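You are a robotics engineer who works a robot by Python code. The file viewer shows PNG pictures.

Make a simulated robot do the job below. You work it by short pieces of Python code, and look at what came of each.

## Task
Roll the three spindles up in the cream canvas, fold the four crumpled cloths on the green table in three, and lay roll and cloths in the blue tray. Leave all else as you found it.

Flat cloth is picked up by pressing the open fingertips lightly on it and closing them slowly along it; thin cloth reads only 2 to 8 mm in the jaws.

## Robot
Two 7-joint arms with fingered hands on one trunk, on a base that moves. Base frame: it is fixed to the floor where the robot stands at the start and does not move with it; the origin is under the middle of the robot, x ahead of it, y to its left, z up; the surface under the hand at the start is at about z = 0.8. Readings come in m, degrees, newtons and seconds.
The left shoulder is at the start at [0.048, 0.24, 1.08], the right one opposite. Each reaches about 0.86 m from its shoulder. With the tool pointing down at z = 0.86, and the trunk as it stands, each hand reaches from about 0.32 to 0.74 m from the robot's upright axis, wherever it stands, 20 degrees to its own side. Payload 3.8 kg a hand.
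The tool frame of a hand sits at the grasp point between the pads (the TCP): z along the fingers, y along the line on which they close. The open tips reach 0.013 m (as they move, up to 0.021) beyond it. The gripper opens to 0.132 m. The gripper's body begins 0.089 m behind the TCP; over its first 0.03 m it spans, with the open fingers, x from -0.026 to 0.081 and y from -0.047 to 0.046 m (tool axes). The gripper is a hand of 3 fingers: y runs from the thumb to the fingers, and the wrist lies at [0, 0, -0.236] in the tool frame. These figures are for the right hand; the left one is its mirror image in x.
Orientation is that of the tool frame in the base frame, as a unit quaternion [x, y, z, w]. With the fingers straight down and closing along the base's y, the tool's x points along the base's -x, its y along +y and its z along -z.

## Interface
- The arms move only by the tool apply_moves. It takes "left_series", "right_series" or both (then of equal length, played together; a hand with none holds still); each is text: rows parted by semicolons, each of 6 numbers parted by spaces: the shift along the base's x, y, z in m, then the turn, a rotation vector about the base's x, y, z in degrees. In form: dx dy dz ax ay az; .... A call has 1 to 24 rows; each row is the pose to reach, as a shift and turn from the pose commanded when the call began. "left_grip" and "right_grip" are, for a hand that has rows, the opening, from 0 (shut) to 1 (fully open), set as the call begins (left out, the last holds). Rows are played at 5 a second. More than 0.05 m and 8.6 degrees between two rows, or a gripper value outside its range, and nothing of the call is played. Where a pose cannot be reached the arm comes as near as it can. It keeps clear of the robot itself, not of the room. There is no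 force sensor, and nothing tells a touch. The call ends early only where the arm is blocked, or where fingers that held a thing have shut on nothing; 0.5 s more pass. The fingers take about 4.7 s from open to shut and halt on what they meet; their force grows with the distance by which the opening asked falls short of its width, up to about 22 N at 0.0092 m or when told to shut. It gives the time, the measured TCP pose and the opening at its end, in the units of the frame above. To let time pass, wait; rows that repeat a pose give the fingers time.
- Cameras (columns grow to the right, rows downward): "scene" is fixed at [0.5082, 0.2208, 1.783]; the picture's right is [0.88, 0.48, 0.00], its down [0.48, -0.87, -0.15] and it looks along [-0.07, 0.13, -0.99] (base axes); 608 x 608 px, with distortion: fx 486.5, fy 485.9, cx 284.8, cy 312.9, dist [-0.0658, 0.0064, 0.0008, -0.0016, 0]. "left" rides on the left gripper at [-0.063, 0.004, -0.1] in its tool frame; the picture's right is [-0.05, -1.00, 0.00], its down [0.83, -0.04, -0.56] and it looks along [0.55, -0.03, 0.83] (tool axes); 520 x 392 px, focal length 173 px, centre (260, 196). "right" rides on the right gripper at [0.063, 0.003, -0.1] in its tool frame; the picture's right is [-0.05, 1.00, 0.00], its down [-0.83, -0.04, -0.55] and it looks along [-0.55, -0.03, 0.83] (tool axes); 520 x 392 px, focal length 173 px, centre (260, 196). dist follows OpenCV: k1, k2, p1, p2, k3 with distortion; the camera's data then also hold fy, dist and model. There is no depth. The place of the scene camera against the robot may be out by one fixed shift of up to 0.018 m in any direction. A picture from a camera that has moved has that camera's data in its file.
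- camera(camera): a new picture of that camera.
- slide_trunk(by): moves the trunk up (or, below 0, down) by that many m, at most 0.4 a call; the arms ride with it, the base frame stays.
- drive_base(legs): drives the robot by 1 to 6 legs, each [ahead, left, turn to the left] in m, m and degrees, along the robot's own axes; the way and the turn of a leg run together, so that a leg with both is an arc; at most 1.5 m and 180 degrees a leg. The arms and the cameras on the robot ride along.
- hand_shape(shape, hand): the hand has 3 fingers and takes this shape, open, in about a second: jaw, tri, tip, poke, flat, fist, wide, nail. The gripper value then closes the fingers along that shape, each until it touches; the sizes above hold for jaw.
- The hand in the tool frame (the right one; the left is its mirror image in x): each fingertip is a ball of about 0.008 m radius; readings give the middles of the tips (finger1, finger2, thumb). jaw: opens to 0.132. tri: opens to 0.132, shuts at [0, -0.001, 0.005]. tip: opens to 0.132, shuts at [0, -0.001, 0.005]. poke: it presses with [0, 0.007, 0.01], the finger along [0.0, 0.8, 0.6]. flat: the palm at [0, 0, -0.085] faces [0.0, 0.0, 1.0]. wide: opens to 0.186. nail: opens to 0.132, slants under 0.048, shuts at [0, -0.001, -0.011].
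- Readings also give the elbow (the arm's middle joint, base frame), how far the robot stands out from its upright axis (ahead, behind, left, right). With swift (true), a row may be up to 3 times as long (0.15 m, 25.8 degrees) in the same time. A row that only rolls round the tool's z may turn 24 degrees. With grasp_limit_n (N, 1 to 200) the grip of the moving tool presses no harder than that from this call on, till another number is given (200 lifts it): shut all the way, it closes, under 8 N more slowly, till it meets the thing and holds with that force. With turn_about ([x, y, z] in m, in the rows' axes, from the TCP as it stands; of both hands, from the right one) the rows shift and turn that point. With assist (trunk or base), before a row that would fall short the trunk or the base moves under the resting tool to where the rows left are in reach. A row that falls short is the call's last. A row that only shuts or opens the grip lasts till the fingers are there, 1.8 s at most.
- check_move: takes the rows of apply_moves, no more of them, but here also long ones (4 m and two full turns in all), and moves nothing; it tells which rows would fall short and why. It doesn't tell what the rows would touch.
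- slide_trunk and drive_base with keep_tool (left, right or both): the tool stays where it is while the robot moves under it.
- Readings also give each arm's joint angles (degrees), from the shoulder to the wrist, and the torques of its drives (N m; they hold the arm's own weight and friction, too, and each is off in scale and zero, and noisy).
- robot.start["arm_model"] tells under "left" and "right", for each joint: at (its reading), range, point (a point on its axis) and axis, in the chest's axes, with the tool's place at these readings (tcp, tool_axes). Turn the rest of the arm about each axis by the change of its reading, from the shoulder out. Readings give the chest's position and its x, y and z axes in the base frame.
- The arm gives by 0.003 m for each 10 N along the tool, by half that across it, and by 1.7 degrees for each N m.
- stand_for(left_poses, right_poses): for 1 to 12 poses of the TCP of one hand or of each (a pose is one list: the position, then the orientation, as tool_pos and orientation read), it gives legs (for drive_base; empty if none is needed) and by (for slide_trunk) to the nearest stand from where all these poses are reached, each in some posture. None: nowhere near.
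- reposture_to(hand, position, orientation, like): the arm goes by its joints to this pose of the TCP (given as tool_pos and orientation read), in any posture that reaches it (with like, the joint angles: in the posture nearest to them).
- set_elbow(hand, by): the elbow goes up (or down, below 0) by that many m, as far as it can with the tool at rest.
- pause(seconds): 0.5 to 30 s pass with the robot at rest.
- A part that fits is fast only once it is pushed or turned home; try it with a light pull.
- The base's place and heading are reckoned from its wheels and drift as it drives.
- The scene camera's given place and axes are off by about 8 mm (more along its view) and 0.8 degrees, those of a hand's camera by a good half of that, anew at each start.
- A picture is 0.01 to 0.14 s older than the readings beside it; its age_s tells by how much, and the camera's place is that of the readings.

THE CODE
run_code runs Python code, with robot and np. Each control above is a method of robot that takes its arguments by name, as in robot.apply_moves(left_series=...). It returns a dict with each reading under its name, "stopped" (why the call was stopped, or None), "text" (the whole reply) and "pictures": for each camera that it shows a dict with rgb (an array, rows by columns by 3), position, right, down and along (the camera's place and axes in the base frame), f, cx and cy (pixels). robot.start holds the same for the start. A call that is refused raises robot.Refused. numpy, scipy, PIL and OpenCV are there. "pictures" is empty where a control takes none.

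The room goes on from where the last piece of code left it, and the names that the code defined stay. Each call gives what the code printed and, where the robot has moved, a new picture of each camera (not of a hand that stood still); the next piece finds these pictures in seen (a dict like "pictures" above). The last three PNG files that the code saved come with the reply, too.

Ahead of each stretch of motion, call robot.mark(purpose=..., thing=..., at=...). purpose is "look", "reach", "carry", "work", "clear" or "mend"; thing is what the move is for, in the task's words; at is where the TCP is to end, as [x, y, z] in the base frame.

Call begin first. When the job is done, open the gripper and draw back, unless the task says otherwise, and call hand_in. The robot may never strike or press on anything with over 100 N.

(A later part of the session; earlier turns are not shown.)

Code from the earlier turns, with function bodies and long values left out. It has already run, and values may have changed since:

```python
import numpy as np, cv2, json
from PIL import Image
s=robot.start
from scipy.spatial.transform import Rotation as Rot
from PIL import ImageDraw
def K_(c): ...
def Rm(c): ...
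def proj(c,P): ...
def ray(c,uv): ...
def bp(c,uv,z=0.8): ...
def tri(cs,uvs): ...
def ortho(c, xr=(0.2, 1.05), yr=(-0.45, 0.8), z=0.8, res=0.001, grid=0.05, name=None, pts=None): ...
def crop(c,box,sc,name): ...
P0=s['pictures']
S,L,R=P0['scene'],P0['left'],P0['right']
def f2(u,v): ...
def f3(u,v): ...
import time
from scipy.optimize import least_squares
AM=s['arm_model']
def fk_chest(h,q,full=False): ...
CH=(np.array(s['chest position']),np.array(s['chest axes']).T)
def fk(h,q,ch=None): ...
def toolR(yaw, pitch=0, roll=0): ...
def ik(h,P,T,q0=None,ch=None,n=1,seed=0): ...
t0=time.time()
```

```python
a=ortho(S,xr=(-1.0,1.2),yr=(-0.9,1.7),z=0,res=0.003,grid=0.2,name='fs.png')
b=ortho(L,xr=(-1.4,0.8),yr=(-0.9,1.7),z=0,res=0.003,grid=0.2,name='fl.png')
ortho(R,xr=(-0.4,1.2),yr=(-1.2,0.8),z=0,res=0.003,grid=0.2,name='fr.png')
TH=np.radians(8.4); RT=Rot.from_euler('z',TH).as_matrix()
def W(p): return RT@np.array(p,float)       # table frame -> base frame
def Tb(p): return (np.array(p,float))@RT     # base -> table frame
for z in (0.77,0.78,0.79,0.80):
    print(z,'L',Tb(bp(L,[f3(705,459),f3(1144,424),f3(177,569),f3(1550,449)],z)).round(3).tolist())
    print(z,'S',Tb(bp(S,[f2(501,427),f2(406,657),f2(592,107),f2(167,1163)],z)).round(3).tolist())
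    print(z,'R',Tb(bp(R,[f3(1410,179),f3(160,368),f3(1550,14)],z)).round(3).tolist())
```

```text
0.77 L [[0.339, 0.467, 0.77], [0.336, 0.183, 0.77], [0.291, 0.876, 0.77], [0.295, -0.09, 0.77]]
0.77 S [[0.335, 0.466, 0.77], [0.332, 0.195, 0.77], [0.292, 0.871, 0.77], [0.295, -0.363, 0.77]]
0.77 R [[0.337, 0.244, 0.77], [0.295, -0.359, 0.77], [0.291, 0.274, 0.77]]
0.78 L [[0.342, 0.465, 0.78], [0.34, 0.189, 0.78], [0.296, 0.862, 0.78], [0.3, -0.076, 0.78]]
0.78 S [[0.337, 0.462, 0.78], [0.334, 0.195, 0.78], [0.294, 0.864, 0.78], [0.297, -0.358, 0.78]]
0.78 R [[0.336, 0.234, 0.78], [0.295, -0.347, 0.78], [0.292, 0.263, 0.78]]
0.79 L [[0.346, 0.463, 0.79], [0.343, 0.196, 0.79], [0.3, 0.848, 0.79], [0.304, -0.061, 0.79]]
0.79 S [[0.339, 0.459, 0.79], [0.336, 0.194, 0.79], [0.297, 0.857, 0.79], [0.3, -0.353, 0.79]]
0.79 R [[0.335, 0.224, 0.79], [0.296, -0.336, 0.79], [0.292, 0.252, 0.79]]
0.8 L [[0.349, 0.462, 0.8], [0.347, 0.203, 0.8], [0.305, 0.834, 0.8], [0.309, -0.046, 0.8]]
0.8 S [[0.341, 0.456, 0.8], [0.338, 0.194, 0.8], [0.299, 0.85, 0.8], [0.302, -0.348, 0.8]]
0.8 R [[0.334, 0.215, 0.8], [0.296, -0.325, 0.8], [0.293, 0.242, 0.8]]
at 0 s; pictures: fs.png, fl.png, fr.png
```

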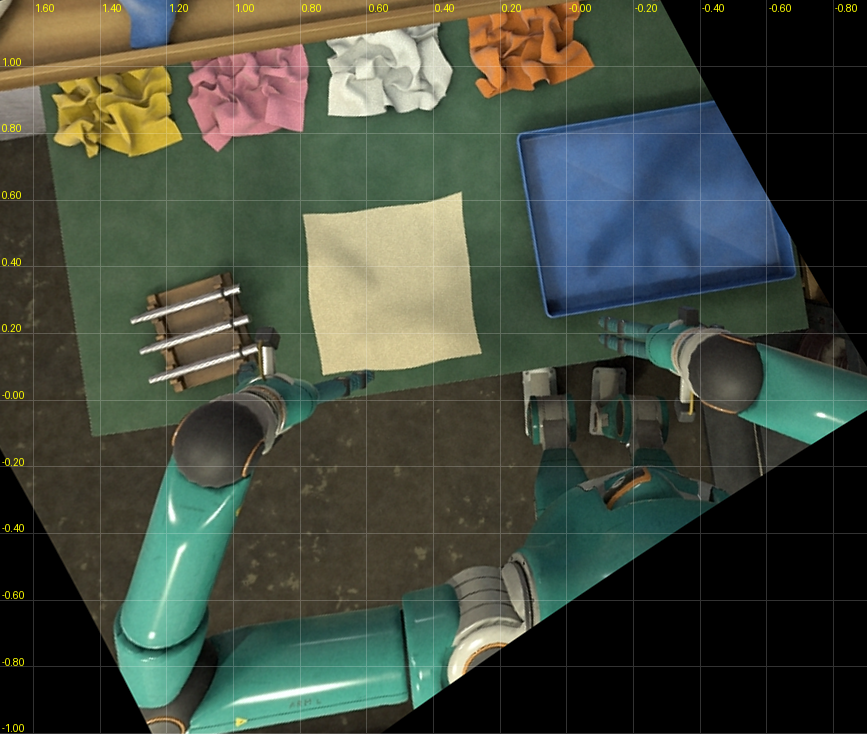

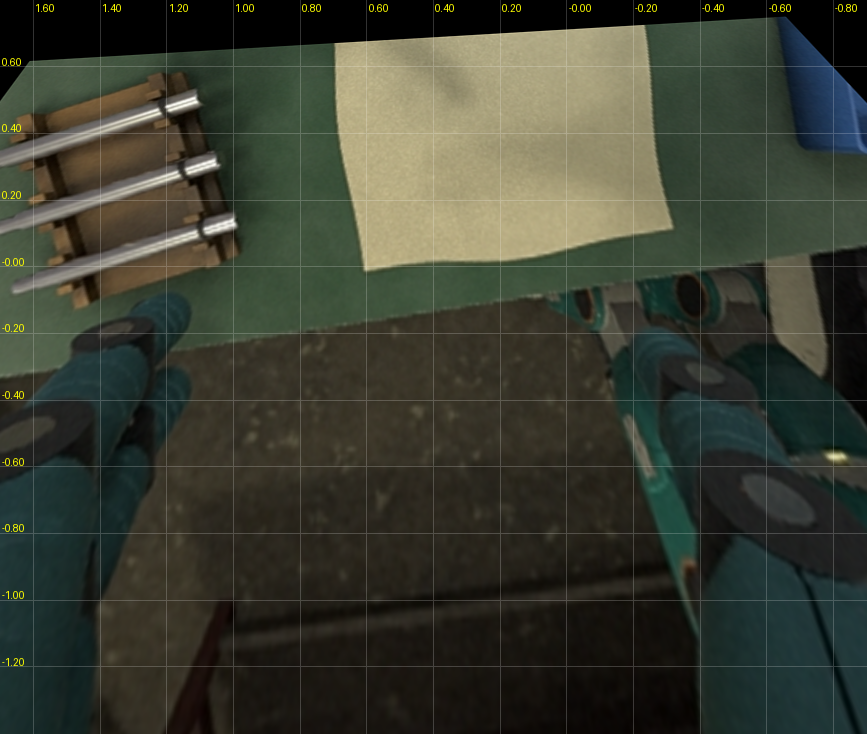

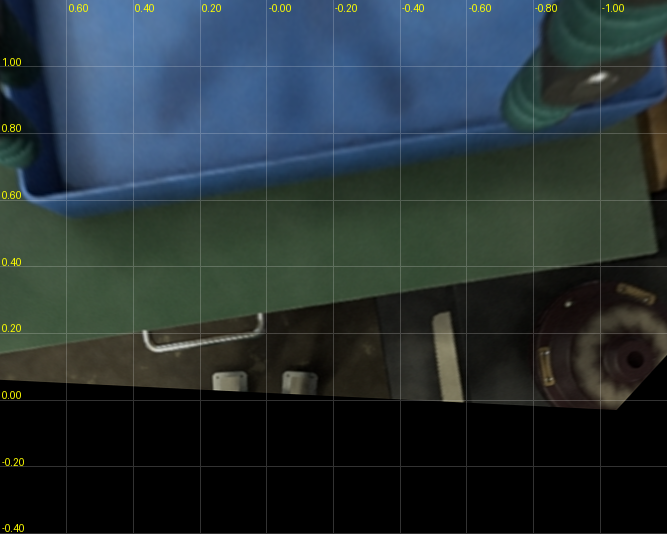

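```python
from scipy.interpolate import PchipInterpolator
last=s; cmd={}
def sync(r=None,hands=('left','right')):
    r=r or last
    for h in hands: cmd[h]=(np.array(r[h+'_tool_pos'],float),Rot.from_quat(r[h+'_orientation']).as_matrix())
sync(s)
def TR(yaw,pitch=0,roll=0): return RT@toolR(yaw,pitch,roll)      # orientation given in table frame
def pose(p,yaw=180,pitch=0,roll=0): return (W(p),TR(yaw,pitch,roll))
def chest(r=None):
    r=r or last; return (np.array(r['chest position']),np.array(r['chest axes']).T)
def show(r=None,hands=('left','right')):
    r=r or last
    print('t',r['time_s'],'stopped',r['stopped'],'base',r['robot x, y, heading'],'chest',r['chest position'])
    for h in hands:
        P=np.array(r[h+'_tool_pos']); M=Rot.from_quat(r[h+'_orientation']).as_matrix()
        e=Rot.from_matrix(M@cmd[h][1].T).as_rotvec()
        print(h,'uvz',Tb(P).round(4),'err mm',(Tb(P-cmd[h][0])*1000).round(1),'deg',np.degrees(Tb(e)).round(1),'open',r[h+'_opening'],'q',r[h+'_joint angles'])
        print('   tips',r[h+'_fingertips'],'tq',r[h+'_joint torques'])
def mkrows(wps,step=0.04,astep=7.5,start=None):
    # wps: {hand:[(P,R),...]}; step: scalar or per segment
    hs=list(wps); n=len(wps[hs[0]]); step=np.broadcast_to(step,(n,)); astep=np.broadcast_to(astep,(n,))
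    full={h:[(start or cmd)[h]]+list(wps[h]) for h in hs}
    cost=[]
    for i in range(n):
        c=0.3
        for h in hs:
            a,b=full[h][i],full[h][i+1]
            c=max(c,np.linalg.norm(b[0]-a[0])/step[i],np.degrees(Rot.from_matrix(b[1]@a[1].T).magnitude())/astep[i])
        cost.append(c)
    t=np.r_[0,np.cumsum(cost)]; N=int(np.ceil(t[-1]-1e-6))
    while True:
        ts=np.linspace(0,t[-1],N+1)[1:]; out={}; ok=True
        for h in hs:
            R0=full[h][len(full[h])//2][1] if n>1 else full[h][0][1]
            Y=np.array([np.r_[p,Rot.from_matrix(M@R0.T).as_rotvec()] for p,M in full[h]])
            Z=PchipInterpolator(t,Y)(ts)
            out[h]=[(z[:3],Rot.from_rotvec(z[3:]).as_matrix()@R0) for z in Z]
            seq=[full[h][0]]+out[h]
            for a,b in zip(seq,seq[1:]):
                if np.linalg.norm(b[0]-a[0])>0.049 or np.degrees(Rot.from_matrix(b[1]@a[1].T).magnitude())>8.45: ok=False
        if ok: return out
        N+=1
def ser(h,rows):
    P,M=cmd[h]
    return '; '.join(' '.join('%.5f'%x for x in np.r_[p-P,np.degrees(Rot.from_matrix(m@M.T).as_rotvec())]) for p,m in rows)
def play(rows,grip=None,**kw):
    global last
    hs=list(rows); n=len(rows[hs[0]]); grip=grip or {}
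    k=int(np.ceil(n/24)); cuts=np.linspace(0,n,k+1).round().astype(int)
    for a,b in zip(cuts,cuts[1:]):
        args=dict(kw)
        for h in hs:
            args[h+'_series']=ser(h,rows[h][a:b])
            if h in grip and a==0: args[h+'_grip']=float(grip[h])
        last=robot.apply_moves(**args)
        for h in hs: cmd[h]=rows[h][b-1]
        if last['stopped']:
            print('STOPPED',last['stopped']); print(last['text']); sync(last,hs); return last
    return last
def go(left=None,right=None,step=0.04,astep=7.5,lg=None,rg=None,**kw):
    w={}; g={}
    if left is not None: w['left']=left
    if right is not None: w['right']=right
    if lg is not None: g['left']=lg
    if rg is not None: g['right']=rg
    return play(mkrows(w,step,astep),g,**kw)
def chk(left=None,right=None,step=0.04,astep=7.5):
    w={}
    if left is not None: w['left']=left
    if right is not None: w['right']=right
    rows=mkrows(w,step,astep); n=len(next(iter(rows.values())))
    idx=np.unique(np.linspace(0,n-1,min(n,24)).round().astype(int))
    r=robot.check_move(**{h+'_series':ser(h,[rows[h][i] for i in idx]) for h in rows})
    print(n,'rows:',r['text']); return r
def mark(p,thing,at): robot.mark(purpose=p,thing=thing,at=[float(x) for x in at])
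def drive_to(u,v,head=8.4,**kw):
    global last
    x,y,hd=last['robot x, y, heading']; d=W([u,v,0])[:2]-[x,y]; th=np.radians(head-hd)
    a=np.radians(hd)+th/2; k=1 if abs(th)<1e-6 else (th/2)/np.sin(th/2)
    leg=[float(k*(np.cos(a)*d[0]+np.sin(a)*d[1])),float(k*(-np.sin(a)*d[0]+np.cos(a)*d[1])),float(head-hd)]
    last=robot.drive_base(legs=[leg],**kw); sync(); return last
def orthoT(c,ur=(0.25,0.95),vr=(-0.4,0.9),z=0.79,res=0.001,grid=0.05,name=None,pts=None):
    c2=dict(c)
    for k in ('position','right','down','along'): c2[k]=Tb(c[k])
    return ortho(c2,ur,vr,z,res,grid,name,pts)
mark('reach','spindles',W([0.39,0.65,1.0]))
r=drive_to(-0.03,0.33); print(r['text']); show()
```

```text
time_s: 3.5
left_tool_pos: [0.174, 0.8284, 1.0046]
left_orientation: [-0.077, 0.997, -0.002, 0.001]
left_opening: 0.1317
left_shape: jaw
left_fingertips: [[-0.0117, 0.0742, 0.0047], [0.0118, 0.0743, 0.0055], [0.0001, -0.0748, 0.0046]]
left_joint angles: [-54.1, 94.6, 99.4, 113.1, -69.1, 102.9, -66.5]
left_joint torques: [1.32, 0.91, 5.96, -1.38, -0.04, 0.01, 0.08]
left_elbow: [-0.1122, 0.8761, 1.163]
right_tool_pos: [0.2862, 0.3817, 0.9588]
right_orientation: [-0.074, 0.997, 0.004, 0.0]
right_opening: 0.1317
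right_shape: jaw
right_fingertips: [[0.0107, 0.0738, 0.0048], [-0.012, 0.0742, 0.0049], [-0.0003, -0.0747, 0.0041]]
right_joint angles: [169.5, 39.7, -121.1, 114.3, -40.8, 54.5, 164.9]
right_joint torques: [10.03, 4.12, 4.23, -5.07, -0.14, -0.1, -0.12]
right_elbow: [0.238, 0.1279, 1.348]
trunk travel left (down, up): [-0.375, 0.107]
robot x, y, heading: [-0.0793, 0.3233, 8.3]
stands out: [0.42, 0.28, 0.62, 0.31]
chest position: [-0.0384, 0.3269, 1.0742]
chest axes: [[0.883, 0.131, -0.4507], [-0.1466, 0.9892, 0.0004], [0.4459, 0.0657, 0.8927]]
t 3.5 stopped None base [-0.0793, 0.3233, 8.3] chest [-0.0384, 0.3269, 1.0742]
left uvz [0.2931 0.7941 1.0046] err mm [0. 0. 0.] deg [0. 0. 0.] open 0.1317 q [-54.1, 94.6, 99.4, 113.1, -69.1, 102.9, -66.5]
   tips [[-0.0117, 0.0742, 0.0047], [0.0118, 0.0743, 0.0055], [0.0001, -0.0748, 0.0046]] tq [1.32, 0.91, 5.96, -1.38, -0.04, 0.01, 0.08]
right uvz [0.3389 0.3358 0.9588] err mm [0. 0. 0.] deg [0. 0. 0.] open 0.1317 q [169.5, 39.7, -121.1, 114.3, -40.8, 54.5, 164.9]
   tips [[0.0107, 0.0738, 0.0048], [-0.012, 0.0742, 0.0049], [-0.0003, -0.0747, 0.0041]] tq [10.03, 4.12, 4.23, -5.07, -0.14, -0.1, -0.12]
at 4 s; pictures: scene, right, left
```

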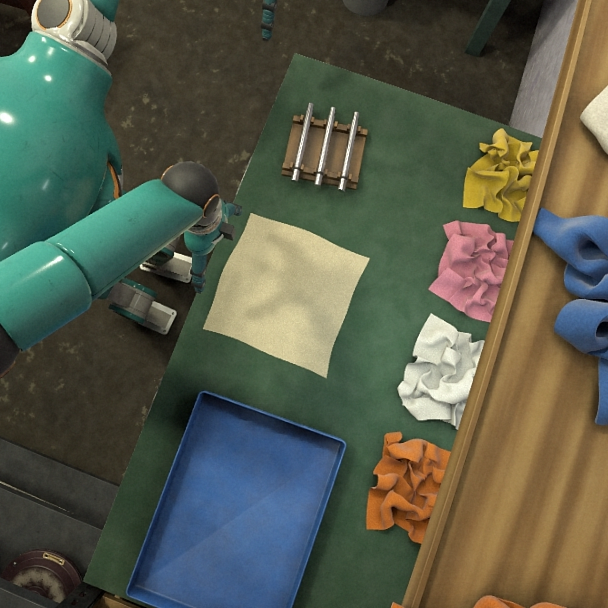

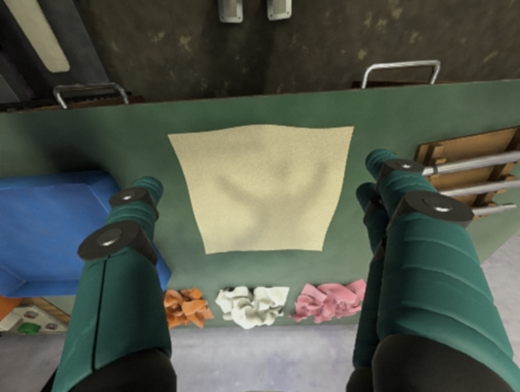

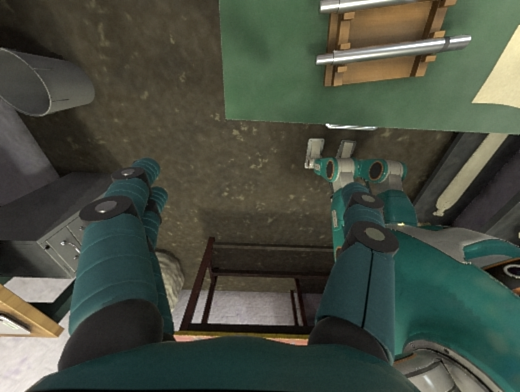

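```python
P1=dict(seen)
crop(P1['left'],(200,0,520,150),5,'a.png')
crop(P1['right'],(140,100,380,340),6,'b.png')
crop(P1['right'],(400,110,520,230),8,'c.png')
```

```text
at 4 s; pictures: a.png, b.png, c.png
```

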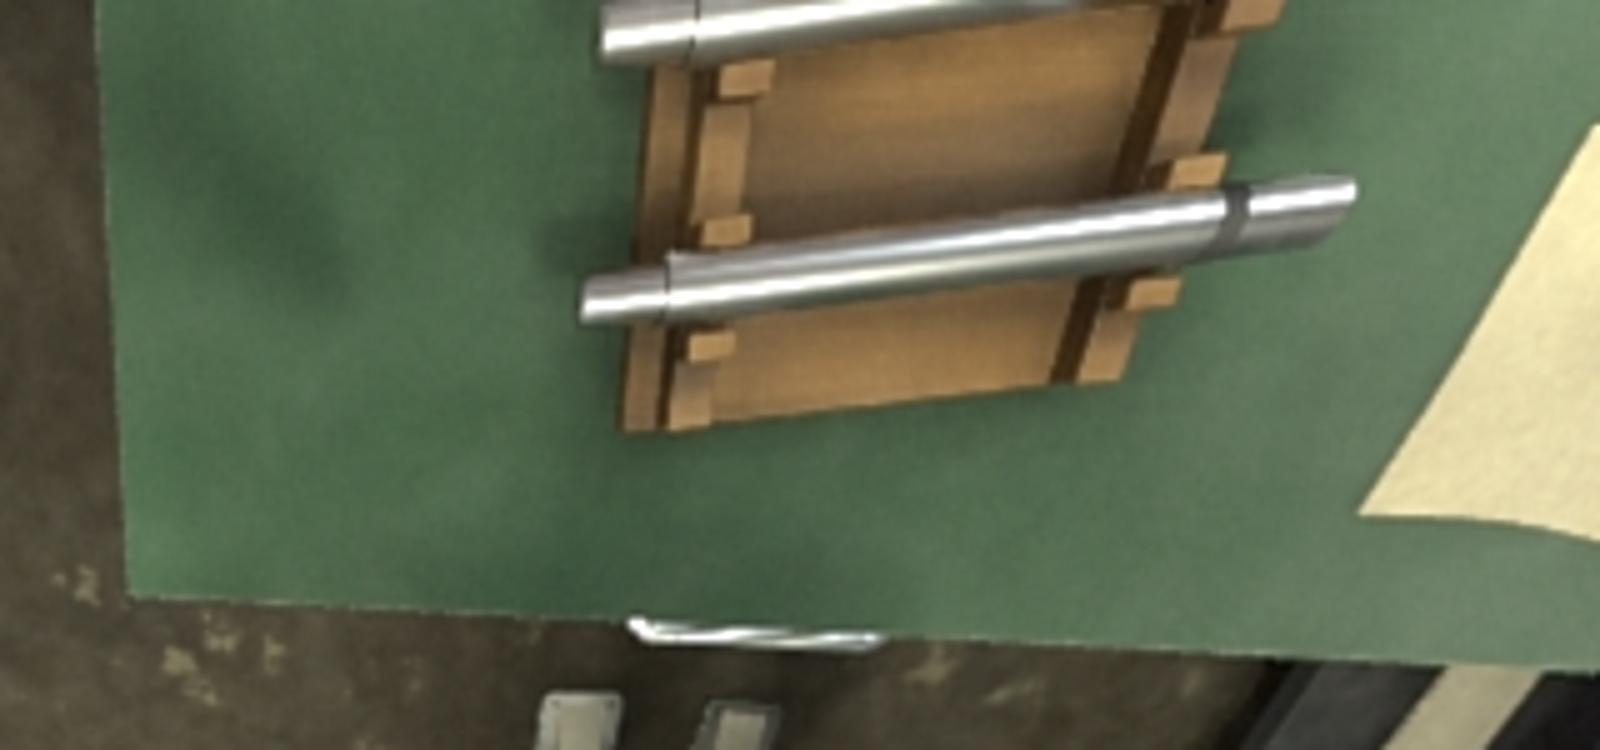

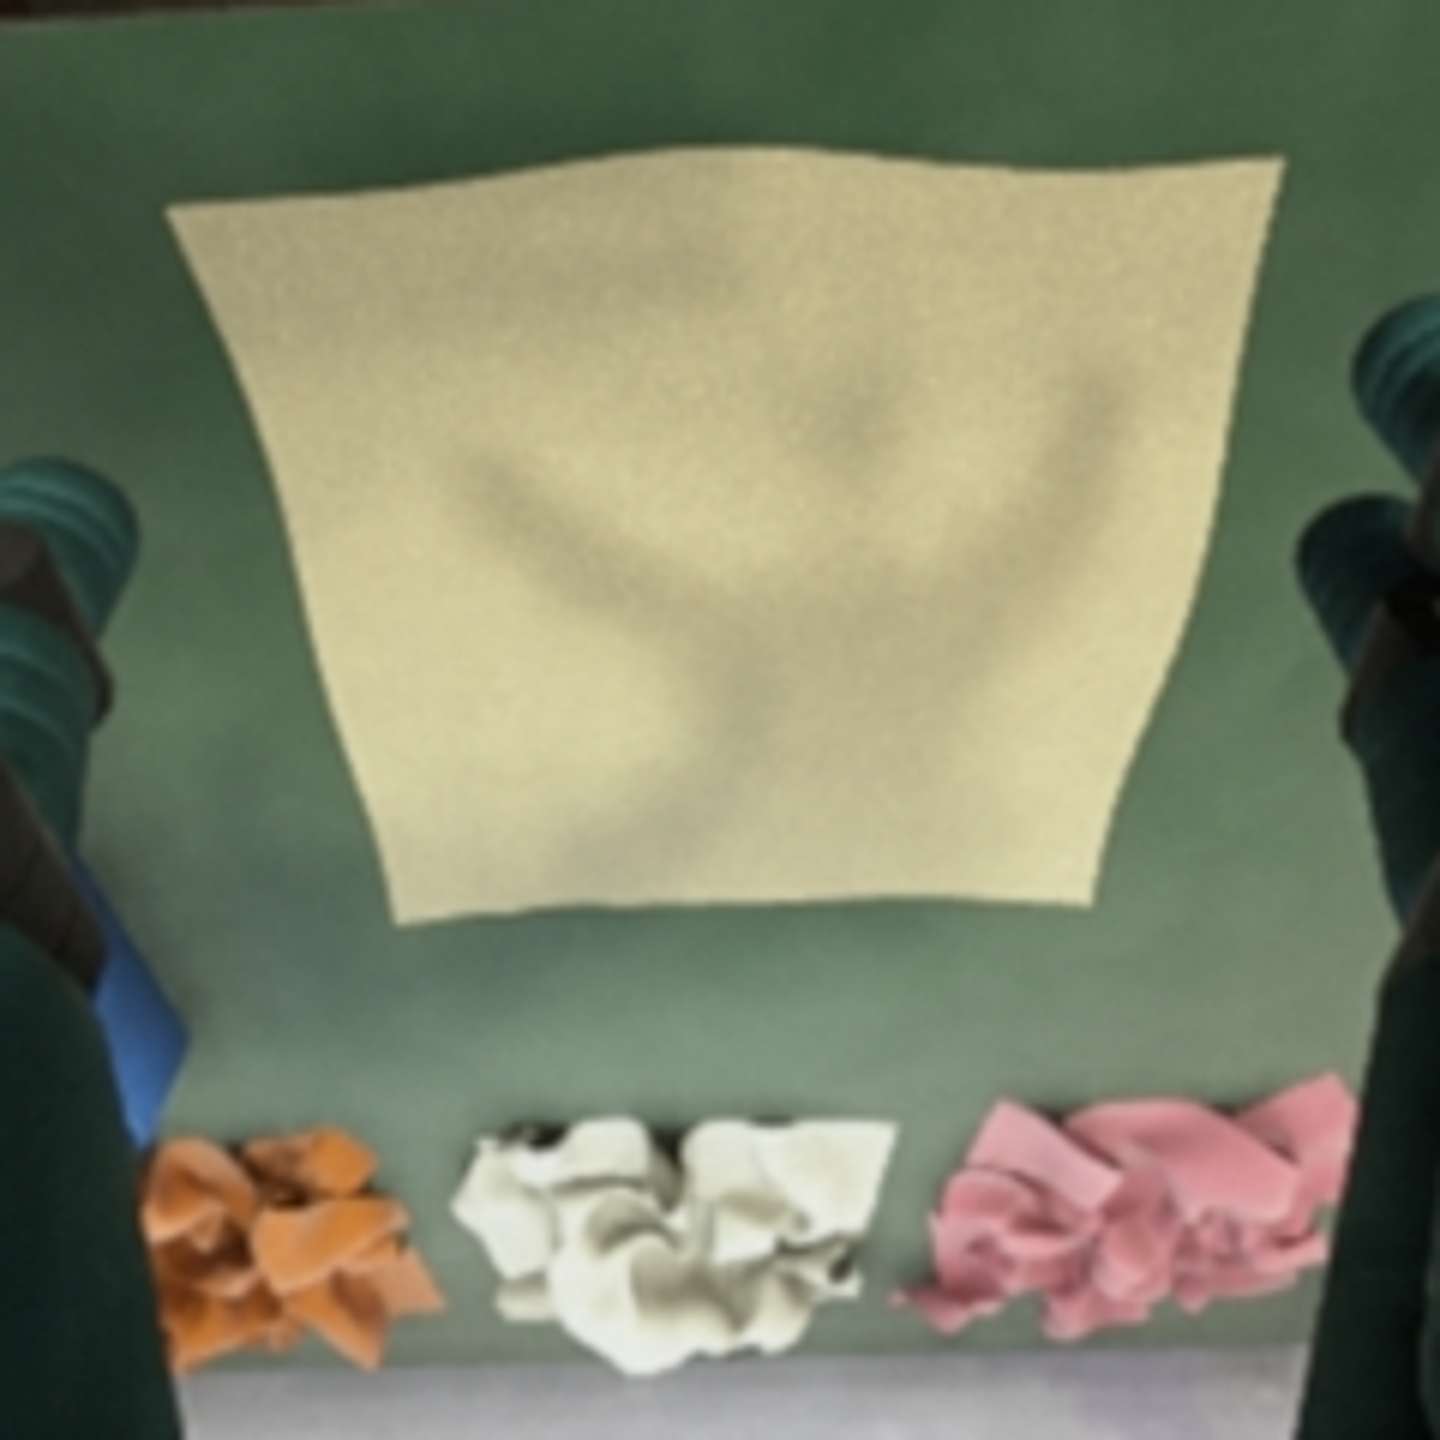

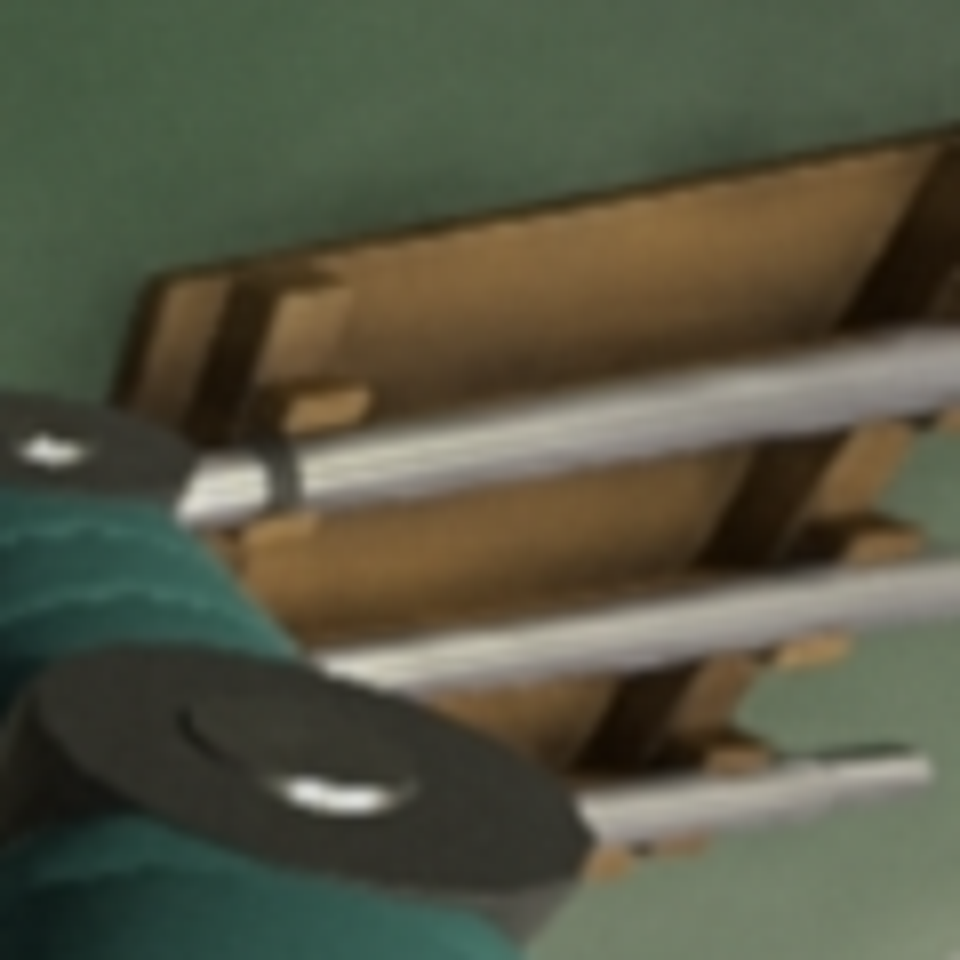

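```python
def cp(o,sc,u,v): return np.array([o[0]+(u+.5)/sc-.5,o[1]+(v+.5)/sc-.5])
views={'S':(P0['scene'],'scene',None),'L0':(P0['left'],'left',0),'R0':(P0['right'],'right',0),'L1':(P1['left'],'left',1),'R1':(P1['right'],'right',1)}
l1=lambda u,v:cp((200,0),5,u,v); r1=lambda u,v:cp((140,100),6,u,v); s8=lambda u,v:cp((270,85),8,u,v); l6=lambda u,v:cp((0,0),6,u,v)
obs={'cNL':{'S':f2(501,427),'L0':f3(705,459),'L1':l1(1357,514),'R1':r1(1285,157)},
'cNR':{'S':f2(406,657),'L0':f3(1144,424),'R0':f3(1410,179),'R1':r1(165,206)},
'cFL':{'S':f2(739,517),'R1':r1(1093,907)},'cFR':{'S':f2(653,756),'R1':r1(397,926)},
'tNL':{'S':f2(592,107),'L0':f3(177,569),'L1':l1(128,595)},'tNR':{'S':f2(167,1163),'R0':f3(160,368)},
'wNL':{'S':f2(863,627),'R1':r1(897,1123)},'pNL':{'S':f2(890,448),'R1':r1(1336,1071)},'pNR':{'S':f2(858,579),'R1':r1(1002,1100)},
'oNR':{'S':f2(733,1058),'R0':f3(875,853)},
's1L':{'S':s8(326,148),'L0':l6(441,908),'L1':l1(584,301)},'s1R':{'S':s8(197,778),'L0':l6(1018,752),'L1':l1(1345,207)},
's2L':{'S':s8(504,180),'L0':l6(286,730),'L1':l1(603,35)},'s2R':{'S':s8(382,803),'L0':l6(910,537)},
's3L':{'S':s8(690,218),'L0':l6(88,503),'R1':cp((400,110),8,925,765)},'s3R':{'S':s8(572,840),'L0':l6(775,255)},
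'yNL':{'S':f2(403,785),'R0':f3(1142,400),'L0':f3(1490,321)},'yNR':{'S':f2(255,1188),'R0':f3(289,579)},'yFL':{'S':f2(691,885),'R0':f3(1073,812)}}
flat={'cNL':.002,'cNR':.002,'cFL':.002,'cFR':.002,'tNL':0,'tNR':0}
def adj(c,d):   # d: shift (cam axes, m) + rotvec (cam axes)
    M=Rm(c); c2=dict(c); c2['position']=np.array(c['position'])+np.array(d[:3])@M
    M2=Rot.from_rotvec(d[3:6]).as_matrix().T@M
    c2['right'],c2['down'],c2['along']=M2; return c2
def shiftc(c,d):
    Rz=Rot.from_euler('z',d[2]).as_matrix(); c2=dict(c)
    c2['position']=Rz@c['position']+[d[0],d[1],0]
    for k in('right','down','along'): c2[k]=Rz@c[k]
    return c2
names=list(obs); X0=np.array([tri([views[v][0] for v in obs[n]],list(obs[n].values()))[0] for n in names])
def unpack(x): return {'scene':x[0:6],'left':x[6:12],'right':x[12:18]},x[18:21],x[21],x[22:].reshape(-1,3)
def res(x):
    D,b,zt,X=unpack(x); out=[]
    cs={v:(shiftc(adj(c,D[k]),b) if st==0 else adj(c,D[k])) for v,(c,k,st) in views.items()}
    for n,p in zip(names,X):
        sg=0.5 if n[0] in 'ct' else 1.0
        for v,uv in obs[n].items(): out+=list((proj(cs[v],p)[0]-uv)/sg)
        if n in flat: out.append((p[2]-zt-flat[n])/0.001)
    out+=list(D['scene'][:3]/0.012)+list(D['scene'][3:]/np.radians(.6))
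    for k in('left','right'): out+=list(D[k][:3]/0.004)+list(D[k][3:]/np.radians(.45))
    out+=[b[0]/.005,b[1]/.005,b[2]/np.radians(.4)]
    return np.array(out)
sol=least_squares(res,np.r_[np.zeros(21),0.79,X0.ravel()],loss='soft_l1',x_scale='jac')
D,b,zt,X=unpack(sol.x)
for k in D: print(k,(D[k][:3]*1000).round(1),np.degrees(D[k][3:]).round(2))
print('drift',b.round(4),'table z',zt)
cs={v:(shiftc(adj(c,D[k]),b) if st==0 else adj(c,D[k])) for v,(c,k,st) in views.items()}
for n,p in zip(names,X): print(n,Tb(p).round(4),{v:(proj(cs[v],p)[0]-uv).round(1).tolist() for v,uv in obs[n].items()})
```

```text
scene [-0.5 -3.9 13.5] [ 0.36 -0.02  0.07]
left [-0.7  8.2 -1.7] [-0.26 -0.58 -0.07]
right [-1.1  0.9  6.8] [-0.05 -0.35 -0.18]
drift [-0.0006 -0.0024  0.0004] table z 0.7973485535272544
cNL [0.3388 0.4652 0.7993] {'S': [0.5, -0.3], 'L0': [0.2, -0.0], 'L1': [0.0, 0.2], 'R1': [-0.1, -0.0]}
cNR [0.3362 0.2025 0.7997] {'S': [-0.1, 0.9], 'L0': [-0.2, 0.0], 'R0': [0.0, -0.0], 'R1': [0.1, -0.0]}
cFL [0.6032 0.4591 0.7996] {'S': [0.1, -0.1], 'R1': [-0.2, -0.2]}
cFR [0.6017 0.1975 0.7992] {'S': [-0.1, 0.0], 'R1': [0.0, 0.1]}
tNL [0.2935 0.8561 0.7971] {'S': [-1.3, 0.0], 'L0': [-0.4, -0.4], 'L1': [0.1, 0.1]}
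tNR [ 0.2992 -0.3306  0.7972] {'S': [0.0, -0.1], 'R0': [-0.1, 0.1]}
wNL [0.7602 0.3949 0.7941] {'S': [-0.1, 0.2], 'R1': [0.4, 0.0]}
pNL [0.7304 0.5884 0.7925] {'S': [-0.0, 0.5], 'R1': [0.5, -0.1]}
pNR [0.7397 0.4405 0.7961] {'S': [-0.1, 0.2], 'R1': [0.2, 0.0]}
oNR [ 0.772  -0.0471  0.7981] {'S': [0.0, -0.1], 'R0': [-0.2, 0.1]}
s1L [0.376  0.7296 0.8296] {'S': [0.5, 0.3], 'L0': [0.0, 0.6], 'L1': [-0.1, -0.1]}
s1R [0.4031 0.5506 0.8315] {'S': [-0.3, -1.1], 'L0': [0.3, -0.7], 'L1': [0.0, 0.1]}
s2L [0.423  0.7367 0.83  ] {'S': [0.2, 0.5], 'L0': [0.1, 0.9], 'L1': [-0.1, -0.3]}
s2R [0.4499 0.5636 0.8212] {'S': [-0.1, -0.3], 'L0': [0.1, -0.2]}
s3L [0.473  0.7487 0.826 ] {'S': [0.7, -0.4], 'L0': [0.1, 0.8], 'R1': [-0.3, 0.6]}
s3R [0.5004 0.5684 0.8244] {'S': [0.1, 0.5], 'L0': [-0.2, 0.2]}
yNL [0.3862 0.0886 0.8442] {'S': [-0.3, -0.6], 'R0': [-0.1, -0.2], 'L0': [0.1, -0.4]}
yNR [ 0.3939 -0.2986  0.8428] {'S': [-0.0, 0.0], 'R0': [0.0, 0.0]}
yFL [0.6729 0.0951 0.8391] {'S': [-0.0, -0.1], 'R0': [-0.1, 0.1]}
at 4 s; pictures: none, as the robot has not moved
```

```python
CAL={k:D[k].copy() for k in D}; ZT=0.797
SP=[(0.3895,0.640),(0.437,0.650),(0.4865,0.6585)]
ch=chest()
for h,ps in [('left',[pose([0.3895,0.64,0.91],188.7),pose([0.38,0.33,0.81]),pose([0.35,0.44,0.80]),pose([0.58,0.44,0.80])]),('right',[pose([0.36,0.16,0.90]),pose([0.35,0.22,0.80])])]:
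    for p in ps:
        o=ik(h,*p,q0=last[h+'_joint angles'],ch=ch,n=8)
        print(h,Tb(p[0]).round(2))
        seenq=[]
        for e,m,q in o:
            if e<1 and not any(np.abs(q-z).max()<15 for z in seenq):
                seenq.append(q); print('   marg %.0f'%m,q.round(0),Tb(fk(h,q,ch)[2][3]).round(2))
r=chk(left=[pose([0.3895,0.64,0.91],188.7),pose([0.3895,0.64,0.83],188.7),pose([0.3895,0.64,0.88],188.7),pose([0.38,0.33,0.86])],right=[pose([0.36,0.16,0.92])]*4)
print({k:v for k,v in r.items() if k not in('text','pictures')})
```

```text
left [0.39 0.64 0.91]
   marg 20 [-16. 127.  44. 116. -66.  73.  53.] [0.16 0.82 1.22]
   marg 10 [145. -13. 116. 123.  77.  84. -68.] [0.29 0.36 1.17]
   marg 20 [ -16.  127.   44.  116.  114.  -73. -127.] [0.16 0.82 1.22]
   marg 21 [  94.   96.  -57.  123.  103.  -90. -119.] [0.18 0.86 1.14]
left [0.38 0.33 0.81]
   marg 33 [120.  42. -90. 111. -87.  75.  94.] [0.37 0.62 1.12]
   marg 33 [118.  42. -87. 111.  92. -77. -85.] [0.37 0.62 1.11]
left [0.35 0.44 0.8 ]
   marg 15 [111.  61. -87. 129. -93.  76.  92.] [0.33 0.73 1.11]
   marg 15 [111.  61. -87. 129.  87. -76. -88.] [0.33 0.73 1.11]
left [0.58 0.44 0.8 ]
   marg 38 [115.  45. -90.  71. -81.  77.  50.] [0.37 0.64 1.1 ]
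   marg 0 [112. -23.  85.  71. 108.  97. -22.] [0.29 0.36 1.01]
   marg 0 [112. -23.  86.  71. -72. -97. 158.] [0.29 0.36 1.01]
   marg 34 [ 111.   44.  -83.   71.   94.  -81. -130.] [0.37 0.65 1.08]
   marg 24 [ 101.   42.  -65.   71.   81.  -91. -130.] [0.37 0.65 1.03]
right [0.36 0.16 0.9 ]
   marg 14 [121.  77. -81. 130. -77.  83.  80.] [ 0.28 -0.13  1.17]
   marg 4 [-32. 143.  67. 122. -67.  69.  70.] [ 0.24 -0.1   1.23]
   marg 14 [ 119.   76.  -79.  130.  103.  -84. -100.] [ 0.28 -0.13  1.16]
   marg 4 [ -34.  143.   70.  122.  112.  -71. -110.] [ 0.24 -0.1   1.22]
right [0.35 0.22 0.8 ]
   marg 15 [120.  61. -97. 129. -91.  69.  93.] [ 0.34 -0.06  1.14]
   marg 15 [112.  61. -87. 129.  87. -76. -87.] [ 0.33 -0.07  1.11]
40 rows: left hand would fall short: row 22, 23, 24 (row 22: joint 2 at its end (1 is at the shoulder); short by 0.029 m and 1.0 degrees; the last pose is in reach with the trunk moved by 0.1 m; with assist the robot looks for a place from which the rows are in reach)
left fingertips at the last pose, as now bent (base frame): [[0.252, 0.384, 0.855], [0.256, 0.36, 0.855], [0.402, 0.393, 0.856]]
right fingertips at the last pose, as now bent (base frame): [[0.261, 0.189, 0.915], [0.258, 0.212, 0.915], [0.407, 0.222, 0.916]]
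{'stopped': None, 'left hand would fall short': 'row 22, 23, 24 (row 22: joint 2 at its end (1 is at the shoulder); short by 0.029 m and 1.0 degrees; the last pose is in reach with the trunk moved by 0.1 m; with assist the robot looks for a place from which the rows are in reach)', 'left fingertips at the last pose, as now bent (base frame)': [[0.252, 0.384, 0.855], [0.256, 0.36, 0.855], [0.402, 0.393, 0.856]], 'right fingertips at the last pose, as now bent (base frame)': [[0.261, 0.189, 0.915], [0.258, 0.212, 0.915], [0.407, 0.222, 0.916]]}
at 4 s; pictures: scene
```

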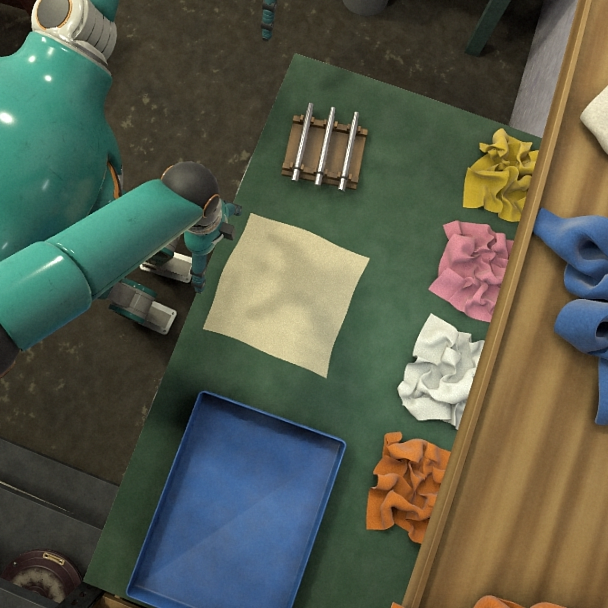

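```python
def repost(h,p,like):
    global last
    last=robot.reposture_to(hand=h,position=[float(x) for x in p[0]],orientation=[float(x) for x in Rot.from_matrix(p[1]).as_quat()],like=[float(x) for x in like])
    cmd[h]=p
    if last['stopped']: print(last['text']); sync(last,(h,))
    return last
p=pose([0.3895,0.64,0.92],188.7)
o=ik('left',*p,q0=[115,88,-85,122,-75,80,55],ch=chest())[0]; print(o, Tb(fk('left',o[2],chest())[2][3]))
mark('reach','spindles',p[0])
r=repost('left',p,o[2]); show()
```

```text
(np.float64(0.0026029484547338932), np.float64(21.326567701477416), array([110.03595563,  97.67713689, -73.39206218, 122.6734323 ,
       -74.97931842,  87.79006051,  59.4587983 ])) [0.17904424 0.85255955 1.16023035]
t 9.5 stopped None base [-0.0794, 0.3235, 8.3] chest [-0.0388, 0.3277, 1.0737]
left uvz [0.3892 0.6404 0.9201] err mm [-0.3  0.4  0.1] deg [ 0.1 -0.1 -0. ] open 0.1317 q [105.0, 97.1, -67.3, 122.6, -75.3, 89.2, 60.0]
   tips [[-0.0117, 0.0742, 0.0047], [0.0118, 0.0743, 0.0055], [0.0001, -0.0748, 0.0046]] tq [8.07, 3.66, 5.73, -0.87, -0.09, 0.11, 0.08]
right uvz [0.3384 0.3369 0.9589] err mm [-0.4  1.1  0.1] deg [0. 0. 0.] open 0.1317 q [169.5, 39.8, -121.0, 114.3, -40.8, 54.6, 164.9]
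   tips [[0.0107, 0.0738, 0.0048], [-0.012, 0.0742, 0.0049], [-0.0003, -0.0747, 0.0041]] tq [10.13, 4.15, 3.76, -5.36, -0.15, 0.02, -0.12]
at 9 s; pictures: scene, left
```

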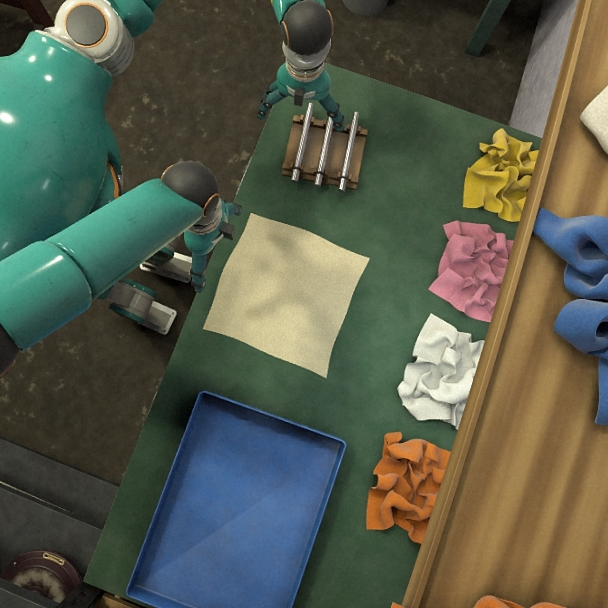

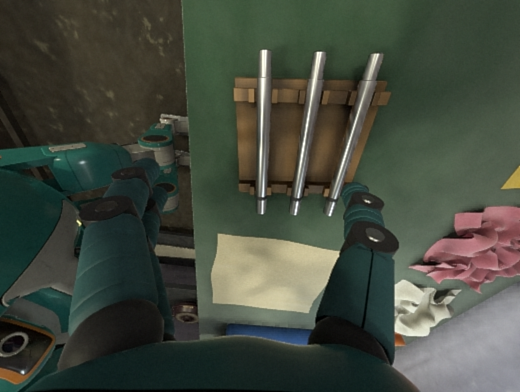

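```python
P2={'left':seen['left'],'scene':seen['scene']}
crop(P2['left'],(200,35,410,245),6,'a.png')
crop(P2['left'],(190,170,520,350),4,'b.png')
crop(P2['scene'],(245,0,385,140),7,'c.png')
def tips_world(h,r=None):
    r=r or last
    M=Rot.from_quat(r[h+'_orientation']).as_matrix(); return np.array(r[h+'_tool_pos'])+np.array(r[h+'_fingertips'])@M.T
cL=adj(P2['left'],CAL['left']); cS=adj(P2['scene'],CAL['scene'])
print((proj(cS,tips_world('left'))-[245,0]+.5)*7-.5)
print(proj(cL,tips_world('left')),proj(P2['left'],tips_world('left')))
for n,p in zip(names,X):
    if n[0]=='s': print(n,((proj(cL,p)[0]-[200,35]+.5)*6-.5).round(0))
```

```text
[[159.81929383 750.06837834]
 [141.73214935 826.99542009]
 [683.70179417 888.35392861]]
[[151.57779653 154.69243589]
 [161.49160024 184.43638686]
 [364.45532969 180.62381121]] [[146.40199248 167.25070271]
 [156.82207435 196.26957832]
 [362.43767238 192.56091351]]
s1L [407. -16.]
s1R [ 351. 1027.]
s2L [746.   6.]
s2R [553. 991.]
s3L [1103.   -6.]
s3R [ 761. 1017.]
at 9 s; pictures: a.png, b.png, c.png
```

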